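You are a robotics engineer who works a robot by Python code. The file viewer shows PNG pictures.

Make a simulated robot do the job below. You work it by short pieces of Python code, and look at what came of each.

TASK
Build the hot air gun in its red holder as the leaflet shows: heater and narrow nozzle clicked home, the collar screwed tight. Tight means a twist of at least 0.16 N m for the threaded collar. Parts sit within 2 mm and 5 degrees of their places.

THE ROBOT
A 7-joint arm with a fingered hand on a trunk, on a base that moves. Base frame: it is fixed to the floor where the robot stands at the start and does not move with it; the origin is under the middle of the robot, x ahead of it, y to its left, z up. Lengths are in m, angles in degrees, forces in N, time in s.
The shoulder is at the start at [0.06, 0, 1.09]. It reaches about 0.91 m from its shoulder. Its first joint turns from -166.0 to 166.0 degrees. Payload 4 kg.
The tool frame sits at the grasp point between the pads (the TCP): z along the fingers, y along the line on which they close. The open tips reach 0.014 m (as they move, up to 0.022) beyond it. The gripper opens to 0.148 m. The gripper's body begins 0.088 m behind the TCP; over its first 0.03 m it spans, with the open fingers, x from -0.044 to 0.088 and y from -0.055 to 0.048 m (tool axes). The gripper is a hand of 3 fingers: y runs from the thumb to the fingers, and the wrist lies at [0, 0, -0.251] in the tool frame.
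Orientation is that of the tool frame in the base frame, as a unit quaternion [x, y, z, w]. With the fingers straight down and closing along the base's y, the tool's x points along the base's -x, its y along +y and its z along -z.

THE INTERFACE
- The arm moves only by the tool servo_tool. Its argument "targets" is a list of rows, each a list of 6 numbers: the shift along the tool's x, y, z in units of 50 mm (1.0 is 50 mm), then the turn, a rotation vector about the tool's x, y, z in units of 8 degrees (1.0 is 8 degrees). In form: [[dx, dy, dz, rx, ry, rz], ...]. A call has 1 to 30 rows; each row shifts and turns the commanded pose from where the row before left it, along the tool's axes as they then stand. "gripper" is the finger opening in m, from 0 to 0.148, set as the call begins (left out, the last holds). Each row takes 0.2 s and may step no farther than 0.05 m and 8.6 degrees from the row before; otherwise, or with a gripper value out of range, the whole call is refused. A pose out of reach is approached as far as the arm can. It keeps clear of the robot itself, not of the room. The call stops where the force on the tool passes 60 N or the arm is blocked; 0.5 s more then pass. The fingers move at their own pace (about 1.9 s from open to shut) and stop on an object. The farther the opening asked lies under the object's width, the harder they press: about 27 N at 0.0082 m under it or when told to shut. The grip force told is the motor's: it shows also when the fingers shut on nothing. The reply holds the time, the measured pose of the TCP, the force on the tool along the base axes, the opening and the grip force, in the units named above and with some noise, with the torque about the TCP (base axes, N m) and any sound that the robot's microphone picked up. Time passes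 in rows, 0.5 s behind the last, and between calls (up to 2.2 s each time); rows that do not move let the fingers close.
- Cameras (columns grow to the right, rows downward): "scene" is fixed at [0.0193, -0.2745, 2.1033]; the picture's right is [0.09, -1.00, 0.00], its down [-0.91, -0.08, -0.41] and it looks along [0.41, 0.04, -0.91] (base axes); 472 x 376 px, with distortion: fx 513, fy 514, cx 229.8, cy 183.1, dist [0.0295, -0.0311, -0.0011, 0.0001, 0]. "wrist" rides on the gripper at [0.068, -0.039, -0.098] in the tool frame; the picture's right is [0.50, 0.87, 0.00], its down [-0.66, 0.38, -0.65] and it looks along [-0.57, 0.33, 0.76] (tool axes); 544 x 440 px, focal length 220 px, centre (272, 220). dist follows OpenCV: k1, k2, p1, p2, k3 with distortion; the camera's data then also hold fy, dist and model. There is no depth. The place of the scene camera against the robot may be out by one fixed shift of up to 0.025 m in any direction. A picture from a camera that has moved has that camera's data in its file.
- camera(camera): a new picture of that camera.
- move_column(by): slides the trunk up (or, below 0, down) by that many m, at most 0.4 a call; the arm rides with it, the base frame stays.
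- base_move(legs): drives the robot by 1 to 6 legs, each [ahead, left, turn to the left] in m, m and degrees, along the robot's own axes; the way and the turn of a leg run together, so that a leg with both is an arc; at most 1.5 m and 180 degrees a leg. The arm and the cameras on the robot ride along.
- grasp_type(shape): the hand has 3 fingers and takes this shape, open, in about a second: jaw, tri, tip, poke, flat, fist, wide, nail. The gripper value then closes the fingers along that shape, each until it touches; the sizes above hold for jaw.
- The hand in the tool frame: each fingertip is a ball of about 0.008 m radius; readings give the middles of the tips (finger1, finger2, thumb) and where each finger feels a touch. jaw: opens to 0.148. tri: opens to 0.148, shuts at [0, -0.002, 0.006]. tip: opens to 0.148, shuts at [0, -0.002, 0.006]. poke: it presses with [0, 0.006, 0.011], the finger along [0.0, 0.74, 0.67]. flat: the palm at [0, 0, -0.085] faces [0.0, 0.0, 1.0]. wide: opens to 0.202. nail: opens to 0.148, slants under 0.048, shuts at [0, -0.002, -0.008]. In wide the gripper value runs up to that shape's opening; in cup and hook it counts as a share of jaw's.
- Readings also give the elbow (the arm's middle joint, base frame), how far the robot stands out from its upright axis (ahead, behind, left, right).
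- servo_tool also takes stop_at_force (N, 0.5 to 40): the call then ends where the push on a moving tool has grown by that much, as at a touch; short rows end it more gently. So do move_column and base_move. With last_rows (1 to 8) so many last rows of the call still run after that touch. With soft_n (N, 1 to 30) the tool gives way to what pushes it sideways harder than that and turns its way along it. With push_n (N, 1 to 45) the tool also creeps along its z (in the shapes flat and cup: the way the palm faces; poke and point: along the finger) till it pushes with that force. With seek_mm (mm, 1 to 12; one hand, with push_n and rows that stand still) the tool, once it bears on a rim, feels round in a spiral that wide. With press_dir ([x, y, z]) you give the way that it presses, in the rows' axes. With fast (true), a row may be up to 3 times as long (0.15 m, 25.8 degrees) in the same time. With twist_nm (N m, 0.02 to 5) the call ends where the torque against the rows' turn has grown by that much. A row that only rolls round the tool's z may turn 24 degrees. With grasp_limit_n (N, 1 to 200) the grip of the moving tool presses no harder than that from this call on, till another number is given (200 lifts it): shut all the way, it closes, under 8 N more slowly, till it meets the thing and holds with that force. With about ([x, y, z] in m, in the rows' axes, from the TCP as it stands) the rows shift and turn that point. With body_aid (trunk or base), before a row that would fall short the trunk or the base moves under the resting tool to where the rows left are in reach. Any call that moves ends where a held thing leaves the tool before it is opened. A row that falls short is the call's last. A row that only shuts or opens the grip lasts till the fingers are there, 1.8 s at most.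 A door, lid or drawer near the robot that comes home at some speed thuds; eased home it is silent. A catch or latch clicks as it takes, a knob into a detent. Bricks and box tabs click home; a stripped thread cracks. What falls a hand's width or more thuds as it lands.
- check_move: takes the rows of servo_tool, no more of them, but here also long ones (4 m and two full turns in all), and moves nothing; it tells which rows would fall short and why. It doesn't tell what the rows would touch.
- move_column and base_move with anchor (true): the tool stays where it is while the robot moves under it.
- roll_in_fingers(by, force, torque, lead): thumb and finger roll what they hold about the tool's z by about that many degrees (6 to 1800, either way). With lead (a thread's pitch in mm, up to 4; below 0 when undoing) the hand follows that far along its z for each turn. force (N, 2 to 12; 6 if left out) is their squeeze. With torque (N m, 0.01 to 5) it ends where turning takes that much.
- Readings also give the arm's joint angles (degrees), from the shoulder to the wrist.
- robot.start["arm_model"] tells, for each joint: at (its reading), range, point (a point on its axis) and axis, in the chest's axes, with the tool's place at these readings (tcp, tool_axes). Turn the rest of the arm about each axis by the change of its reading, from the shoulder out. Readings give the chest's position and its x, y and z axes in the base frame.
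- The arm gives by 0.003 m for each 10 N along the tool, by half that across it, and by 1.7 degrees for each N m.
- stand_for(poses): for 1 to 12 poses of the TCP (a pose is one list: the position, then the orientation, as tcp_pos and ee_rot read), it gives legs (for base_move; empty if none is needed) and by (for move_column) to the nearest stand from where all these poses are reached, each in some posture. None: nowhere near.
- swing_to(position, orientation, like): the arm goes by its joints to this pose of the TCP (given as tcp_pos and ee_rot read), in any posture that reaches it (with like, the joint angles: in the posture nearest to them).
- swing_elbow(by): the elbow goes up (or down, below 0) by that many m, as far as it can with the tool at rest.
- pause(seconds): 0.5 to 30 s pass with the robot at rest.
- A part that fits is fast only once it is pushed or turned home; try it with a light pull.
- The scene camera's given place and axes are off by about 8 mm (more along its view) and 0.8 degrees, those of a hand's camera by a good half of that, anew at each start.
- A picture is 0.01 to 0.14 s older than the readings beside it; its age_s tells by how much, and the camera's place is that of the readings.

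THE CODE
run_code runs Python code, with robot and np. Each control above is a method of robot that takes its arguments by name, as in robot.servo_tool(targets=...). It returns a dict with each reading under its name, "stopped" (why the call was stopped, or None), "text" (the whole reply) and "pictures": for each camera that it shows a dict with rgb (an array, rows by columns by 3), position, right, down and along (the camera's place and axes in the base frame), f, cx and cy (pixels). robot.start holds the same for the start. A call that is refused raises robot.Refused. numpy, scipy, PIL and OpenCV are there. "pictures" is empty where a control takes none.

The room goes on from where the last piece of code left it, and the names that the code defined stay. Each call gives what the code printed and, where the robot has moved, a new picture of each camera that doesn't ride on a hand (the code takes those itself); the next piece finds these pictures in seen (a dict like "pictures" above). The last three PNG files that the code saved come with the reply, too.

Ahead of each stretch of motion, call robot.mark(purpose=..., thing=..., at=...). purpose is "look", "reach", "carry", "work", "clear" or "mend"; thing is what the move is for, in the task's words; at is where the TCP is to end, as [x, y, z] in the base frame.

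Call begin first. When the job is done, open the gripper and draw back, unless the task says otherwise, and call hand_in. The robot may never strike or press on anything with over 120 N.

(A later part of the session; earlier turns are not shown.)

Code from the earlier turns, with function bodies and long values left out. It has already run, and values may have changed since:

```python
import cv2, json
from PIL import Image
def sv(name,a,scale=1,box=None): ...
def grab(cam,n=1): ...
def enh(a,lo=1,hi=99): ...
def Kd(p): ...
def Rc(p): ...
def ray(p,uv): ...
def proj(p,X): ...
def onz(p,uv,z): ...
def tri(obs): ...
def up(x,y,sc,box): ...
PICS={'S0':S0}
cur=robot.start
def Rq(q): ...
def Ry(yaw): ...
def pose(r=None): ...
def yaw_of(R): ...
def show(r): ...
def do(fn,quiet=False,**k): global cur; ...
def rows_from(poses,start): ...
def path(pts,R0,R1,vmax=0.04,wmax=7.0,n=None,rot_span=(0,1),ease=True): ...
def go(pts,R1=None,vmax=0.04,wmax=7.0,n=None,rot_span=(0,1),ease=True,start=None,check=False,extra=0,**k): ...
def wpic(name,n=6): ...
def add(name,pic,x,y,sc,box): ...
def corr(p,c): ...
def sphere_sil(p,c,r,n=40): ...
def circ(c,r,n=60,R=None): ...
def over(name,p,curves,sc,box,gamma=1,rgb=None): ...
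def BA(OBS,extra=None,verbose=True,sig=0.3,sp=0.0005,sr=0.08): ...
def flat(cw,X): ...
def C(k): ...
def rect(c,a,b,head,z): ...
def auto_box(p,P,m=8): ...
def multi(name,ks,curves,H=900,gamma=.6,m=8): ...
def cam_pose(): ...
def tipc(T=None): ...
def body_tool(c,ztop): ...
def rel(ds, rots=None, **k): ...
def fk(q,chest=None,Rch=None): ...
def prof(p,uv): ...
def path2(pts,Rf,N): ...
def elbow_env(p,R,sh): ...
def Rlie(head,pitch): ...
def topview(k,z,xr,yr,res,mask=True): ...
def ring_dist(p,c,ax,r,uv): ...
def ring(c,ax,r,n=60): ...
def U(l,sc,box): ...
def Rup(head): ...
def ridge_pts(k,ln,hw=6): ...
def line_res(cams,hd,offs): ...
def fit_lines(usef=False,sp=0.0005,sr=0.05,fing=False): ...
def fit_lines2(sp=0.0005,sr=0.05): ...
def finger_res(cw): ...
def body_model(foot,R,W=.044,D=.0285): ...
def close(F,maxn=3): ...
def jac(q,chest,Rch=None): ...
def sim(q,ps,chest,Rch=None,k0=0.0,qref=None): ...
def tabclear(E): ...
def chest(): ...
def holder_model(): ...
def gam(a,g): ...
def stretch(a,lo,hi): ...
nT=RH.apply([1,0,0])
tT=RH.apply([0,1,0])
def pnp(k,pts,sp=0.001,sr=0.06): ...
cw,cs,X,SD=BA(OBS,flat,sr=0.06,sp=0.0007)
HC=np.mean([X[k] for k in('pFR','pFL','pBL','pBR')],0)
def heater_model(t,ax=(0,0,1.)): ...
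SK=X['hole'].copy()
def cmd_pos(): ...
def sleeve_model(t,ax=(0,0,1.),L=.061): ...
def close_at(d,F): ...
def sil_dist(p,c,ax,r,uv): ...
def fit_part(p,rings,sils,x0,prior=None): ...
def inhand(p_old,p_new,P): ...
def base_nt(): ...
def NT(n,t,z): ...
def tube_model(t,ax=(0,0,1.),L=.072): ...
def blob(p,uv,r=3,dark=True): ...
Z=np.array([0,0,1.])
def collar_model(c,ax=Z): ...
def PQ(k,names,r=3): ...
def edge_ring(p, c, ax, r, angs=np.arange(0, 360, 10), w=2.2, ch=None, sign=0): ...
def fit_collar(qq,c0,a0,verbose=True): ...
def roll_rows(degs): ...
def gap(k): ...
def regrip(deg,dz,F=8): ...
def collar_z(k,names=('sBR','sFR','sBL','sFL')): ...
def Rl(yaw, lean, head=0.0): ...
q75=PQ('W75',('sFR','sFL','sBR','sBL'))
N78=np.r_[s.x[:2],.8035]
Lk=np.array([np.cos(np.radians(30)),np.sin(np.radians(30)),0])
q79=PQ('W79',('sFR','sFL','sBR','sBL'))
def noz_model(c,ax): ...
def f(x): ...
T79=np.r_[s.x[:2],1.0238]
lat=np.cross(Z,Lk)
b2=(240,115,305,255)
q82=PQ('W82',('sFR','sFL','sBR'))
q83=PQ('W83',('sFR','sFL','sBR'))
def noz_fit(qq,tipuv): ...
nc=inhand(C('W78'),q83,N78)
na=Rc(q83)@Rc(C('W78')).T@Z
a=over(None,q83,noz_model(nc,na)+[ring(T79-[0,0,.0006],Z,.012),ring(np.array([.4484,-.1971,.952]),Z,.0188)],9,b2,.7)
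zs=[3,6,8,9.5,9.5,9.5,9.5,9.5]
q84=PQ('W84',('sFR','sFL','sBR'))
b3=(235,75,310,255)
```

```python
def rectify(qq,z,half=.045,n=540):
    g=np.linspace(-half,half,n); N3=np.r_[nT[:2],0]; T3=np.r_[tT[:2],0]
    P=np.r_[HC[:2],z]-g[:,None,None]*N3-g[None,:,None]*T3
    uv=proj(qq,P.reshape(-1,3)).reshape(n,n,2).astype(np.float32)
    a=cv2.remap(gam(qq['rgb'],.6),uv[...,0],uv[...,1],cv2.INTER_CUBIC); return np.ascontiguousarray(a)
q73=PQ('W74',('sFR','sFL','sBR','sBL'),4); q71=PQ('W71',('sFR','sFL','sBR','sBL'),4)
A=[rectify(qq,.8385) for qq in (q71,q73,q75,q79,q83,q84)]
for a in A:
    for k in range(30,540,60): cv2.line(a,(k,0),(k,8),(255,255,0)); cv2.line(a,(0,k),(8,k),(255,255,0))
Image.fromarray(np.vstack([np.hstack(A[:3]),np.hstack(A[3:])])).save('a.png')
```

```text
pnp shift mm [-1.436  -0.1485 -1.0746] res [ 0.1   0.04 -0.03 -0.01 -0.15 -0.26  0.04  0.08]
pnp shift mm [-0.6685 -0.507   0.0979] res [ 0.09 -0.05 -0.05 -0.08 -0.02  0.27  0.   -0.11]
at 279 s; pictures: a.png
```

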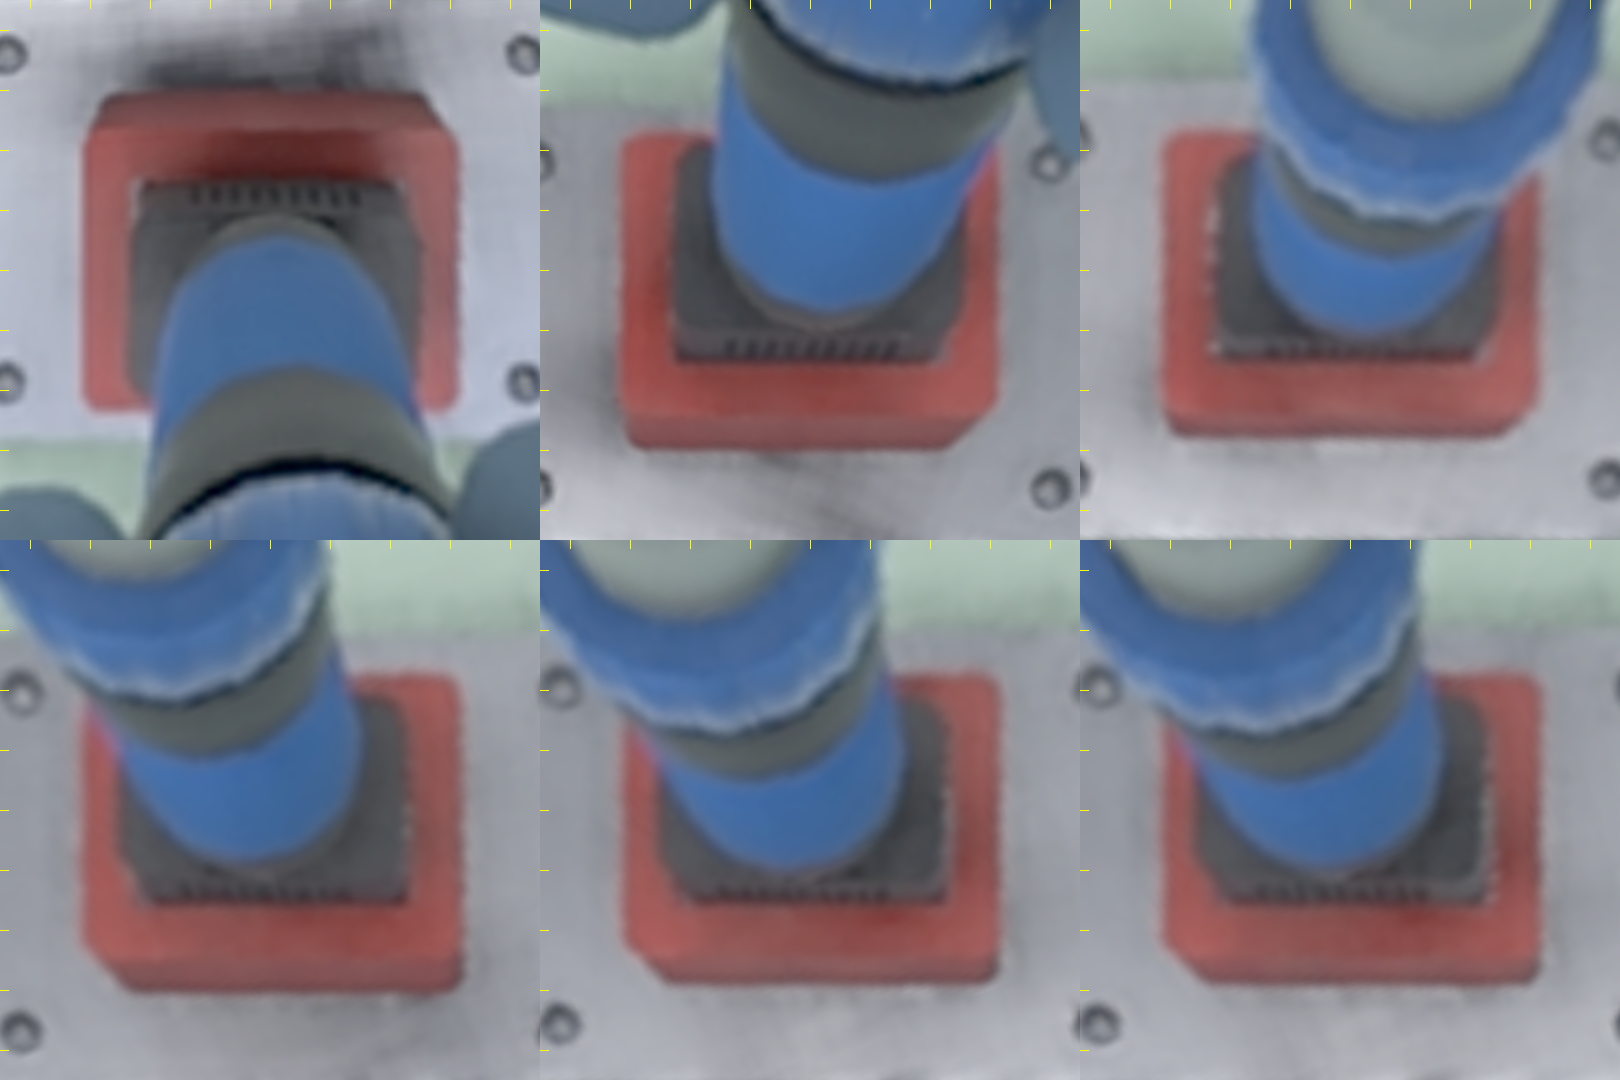

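```python
robot.mark(purpose='carry',thing='hot air gun down into its holder',at=[0.4485,-0.1967,1.025])
rel([np.array([0.0001,-0.0002,0])*min(1,z/3)-Z*z/1000 for z in (1.5,3,4,5,6,7)]+[np.array([0.0001,-0.0002,-.007])],stop_at_force=4)
```

```text
stopped: stopped in row 7: the force on the tool changed by as much as was asked; the commanded pose now lies on the row's line, as far along as the tool got
clock: 280.4 | tcp_pos: [0.449, -0.1963, 1.0251] | ee_rot: [0.007, 1.0, 0.004, 0.022] | wrist_force: [-0.1, 0.3, 1.5] | moment: [-0.01, -0.01, -0.03] | opening: 0.0249 | finger_force: 9.8 | fingertips: [[0.0169, 0.0093, 0.0046], [-0.0168, 0.0104, 0.0049], [-0.0003, -0.019, 0.0047]] | touch: [[0.0113, 0.0075, 0.0052], [-0.0122, 0.0065, 0.0038], [0.0004, -0.014, 0.0055]] | joint angles: [-15.0, 16.0, 21.6, 105.1, -8.4, 58.1, -42.4] | joints allow a turn about the tool's z of: [230.0, -170.0] | robot x, y, heading: [0.058, -0.4751, 7.0] | stopped in row 7: the force on the tool changed by as much as was asked; the commanded pose now lies on the row's line, as far along as the tool got
rotvec vs down [ 0.4583 -2.5206 -0.802 ]
cam tcp [ 0.4485 -0.1956  1.0249] [ 0.4899 -2.329  -0.6205] moved mm [ 2.01    1.0878 -4.3736]
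at 280 s; pictures: scene
```

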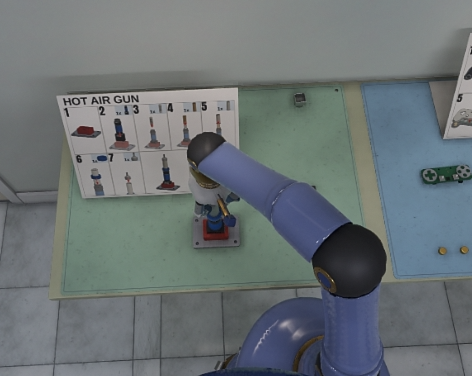

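```python
p0,R0=cam_pose(); end=np.array([0.385,-0.255,1.16])
ps=path(np.vstack([p0,p0+[0,0,.04],p0+[-.003,-.002,.075],end]),R0,Ry(0),0.03,7.0,None,(0.4,1)); rows=rows_from(ps,(p0,R0))
print(robot.check_move(targets=rows)['text'][:40]); print([np.round(a,3) for a,b in ps])
robot.mark(purpose='clear',thing='hot air gun',at=list(map(float,end)))
do('servo_tool',targets=[[0.]*6]*2+rows+[[0.]*6],gripper=0.10)
wpic('W85',8); p=C('W85')
sv('a.png',p['rgb'],2)
S=grab('scene',8); PICS['S_e']=S
Image.fromarray(np.hstack([cv2.resize(PICS[k]['rgb'][70:310,40:472],None,fx=2,fy=2,interpolation=cv2.INTER_CUBIC) for k in ('S0','S_e')])).save('c.png')
print(proj(p,np.array([[.449,-.1965,.81],[.449,-.1965,1.051]])))
```

```text
every row is in reach
fingertips at the 
[array([ 0.448, -0.196,  1.038]), array([ 0.448, -0.196,  1.059]), array([ 0.447, -0.196,  1.086]), array([ 0.443, -0.2  ,  1.11 ]), array([ 0.431, -0.211,  1.131]), array([ 0.414, -0.227,  1.146]), array([ 0.397, -0.244,  1.156]), array([ 0.385, -0.255,  1.16 ])]
stopped: None
clock: 284.4 | tcp_pos: [0.3853, -0.2566, 1.162] | ee_rot: [0.001, 1.0, 0.001, 0.002] | wrist_force: [-0.9, 0.9, 0.1] | moment: [0.01, 0.0, 0.02] | opening: 0.0998 | finger_force: 0.1 | fingertips: [[0.0497, 0.0286, 0.0066], [-0.0502, 0.0288, 0.0062], [0.0, -0.0576, 0.0063]] | joint angles: [-10.1, -3.6, 20.1, 102.9, 1.2, 80.2, -52.9] | joints allow a turn about the tool's z of: [220.0, -120.0] | robot x, y, heading: [0.058, -0.4751, 7.0]
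rotvec vs down [ 0.1146 -0.2292 -0.1146]
[[281.0941 138.1606]
 [287.8671 210.0571]]
at 284 s; pictures: scene, a.png, c.png
```

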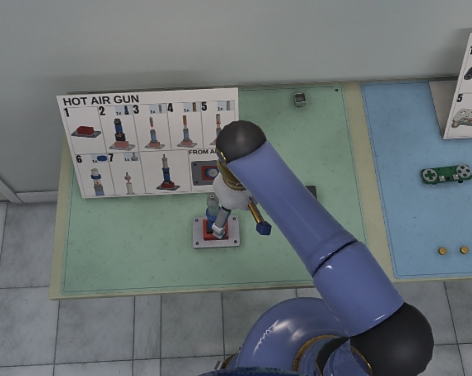

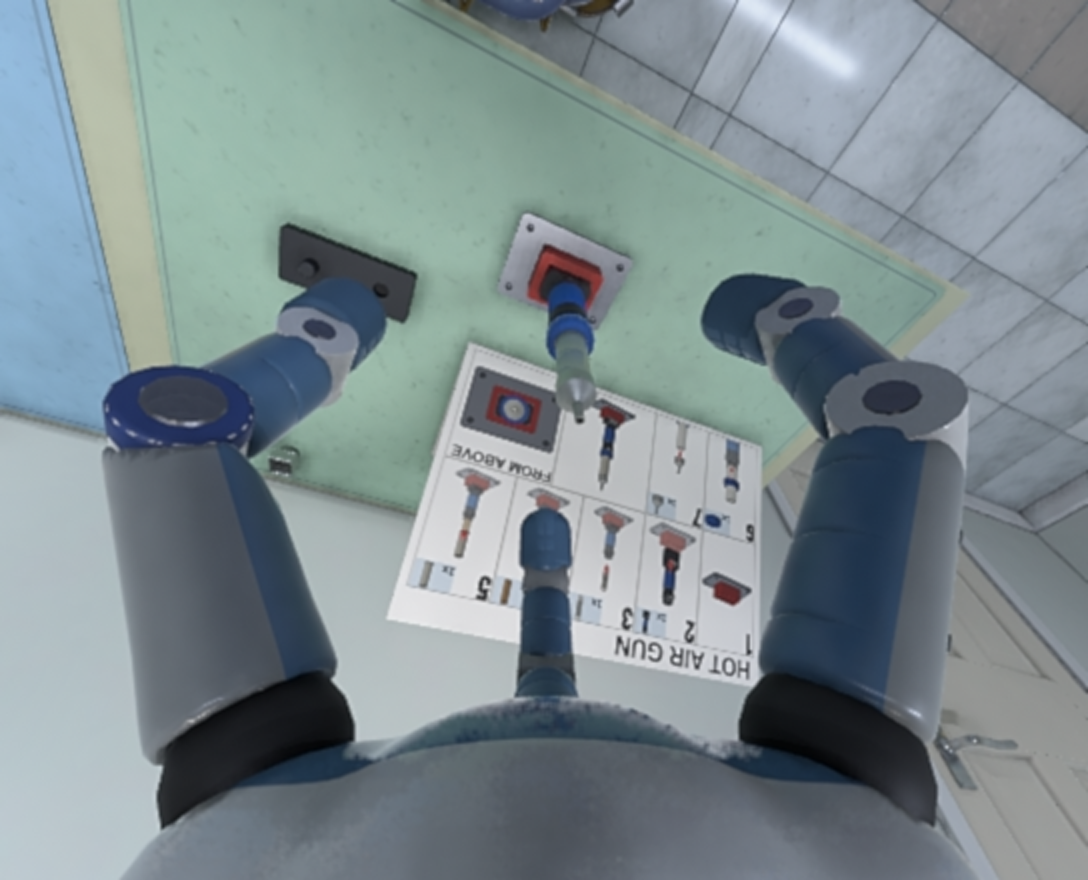

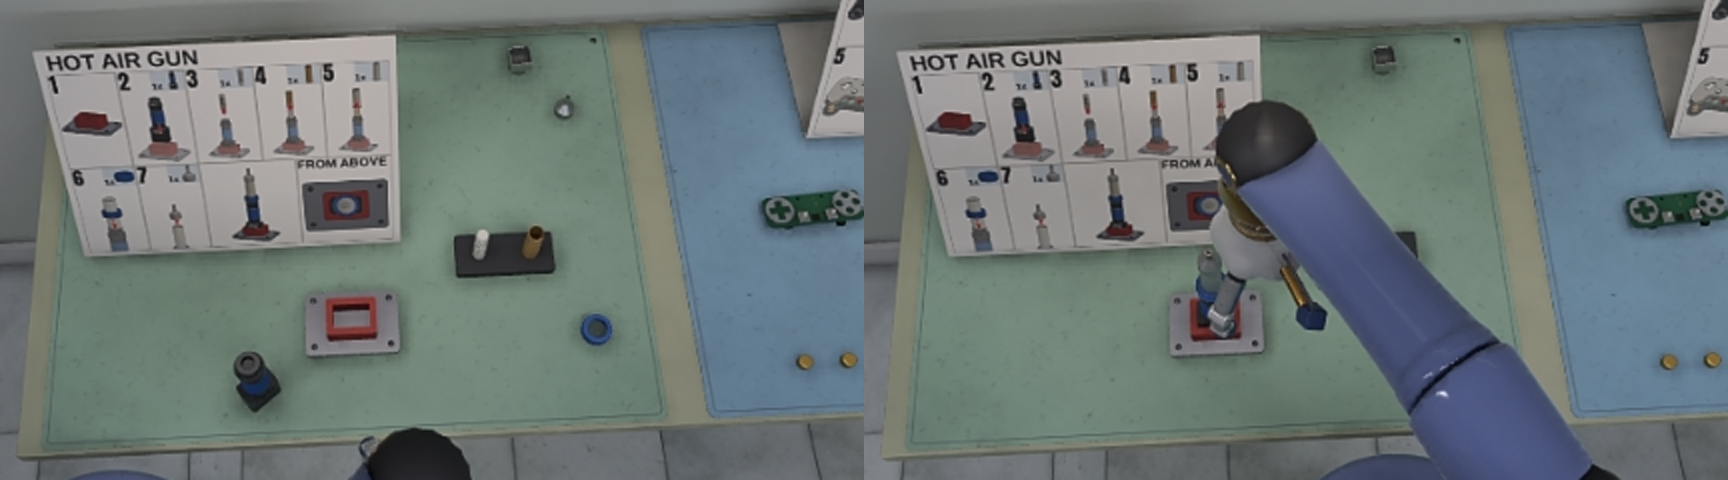

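```python
q85=PQ('W85',('sFR','sFL','sBR'),2)
ax_=np.array([.4494,-.1966])
cv=[ring(np.r_[ax_,.952],Z,.0188),ring(np.r_[ax_,1.0118+.0118],Z,.014),ring(np.r_[ax_,1.051],Z,.0033),ring(np.r_[ax_,.8685],Z,.016),ring(np.r_[ax_,1.0118],Z,.014)]
b4=(255,115,315,220)
a=over(None,q85,cv,12,b4,.7)
Image.fromarray(np.hstack([a,cv2.resize(gam(q85['rgb'][b4[1]:b4[3],b4[0]:b4[2]],.7),None,fx=12,fy=12,interpolation=cv2.INTER_CUBIC)])).save('a.png')
sv('b.png',gam(PICS['S_e']['rgb'],.7),14,(190,185,245,255))
print(HC,SK,{k:X[k] for k in X})
```

```text
pnp shift mm [ 0.323  -0.3462 -0.1129] res [ 0.    0.07 -0.07 -0.09  0.01  0.02]
[ 0.4491 -0.1966  0.8389] [ 0.4494 -0.1966  0.9473] {'sFR': array([ 0.4244, -0.249 ,  0.8114]), 'sFL': array([ 0.4124, -0.1522,  0.8113]), 'sBR': array([ 0.4856, -0.2415,  0.8114]), 'sBL': array([ 0.4736, -0.1447,  0.8113]), 'btop': array([ 0.3502, -0.0902,  0.9388]), 'pFR': array([ 0.4371, -0.2212,  0.839 ]), 'pFL': array([ 0.4313, -0.1759,  0.8389]), 'pBL': array([ 0.4611, -0.1718,  0.8389]), 'pBR': array([ 0.4668, -0.2175,  0.8389]), 'htop': array([ 0.5536, -0.3554,  0.8809]), 'hole': array([ 0.4494, -0.1966,  0.9473]), 'stop': array([ 0.5621, -0.423 ,  0.8759])}
at 284 s; pictures: a.png, b.png
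```

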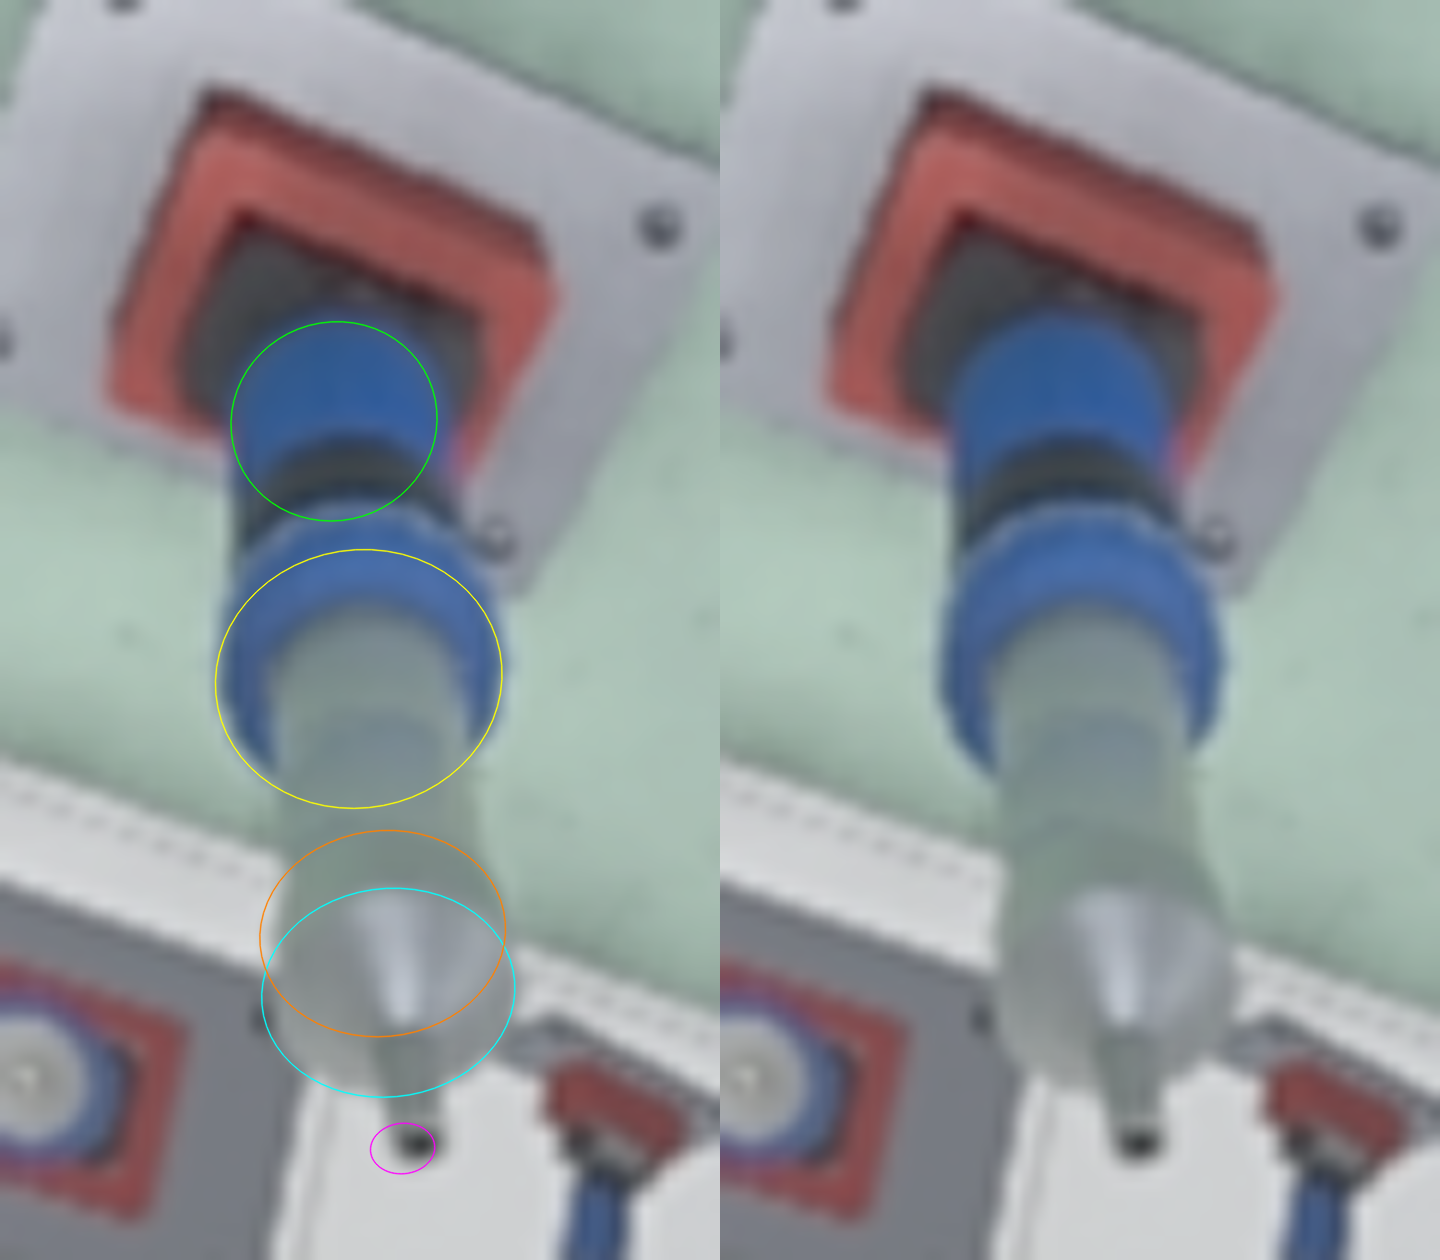

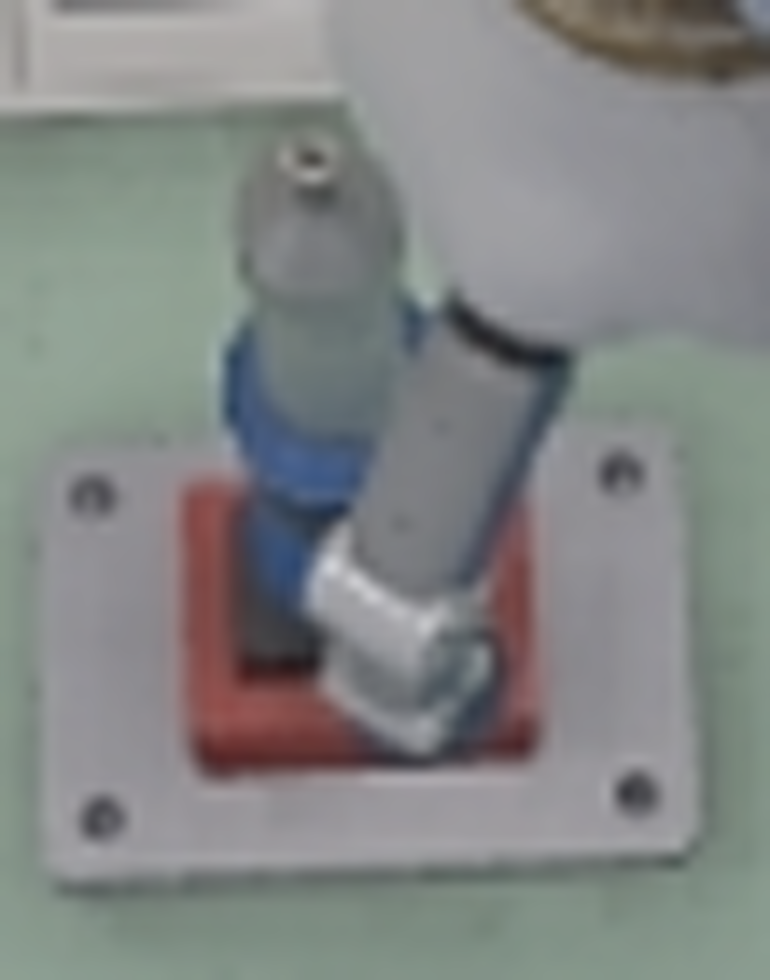

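Request:
hand_in()

```text
Handed in.
```

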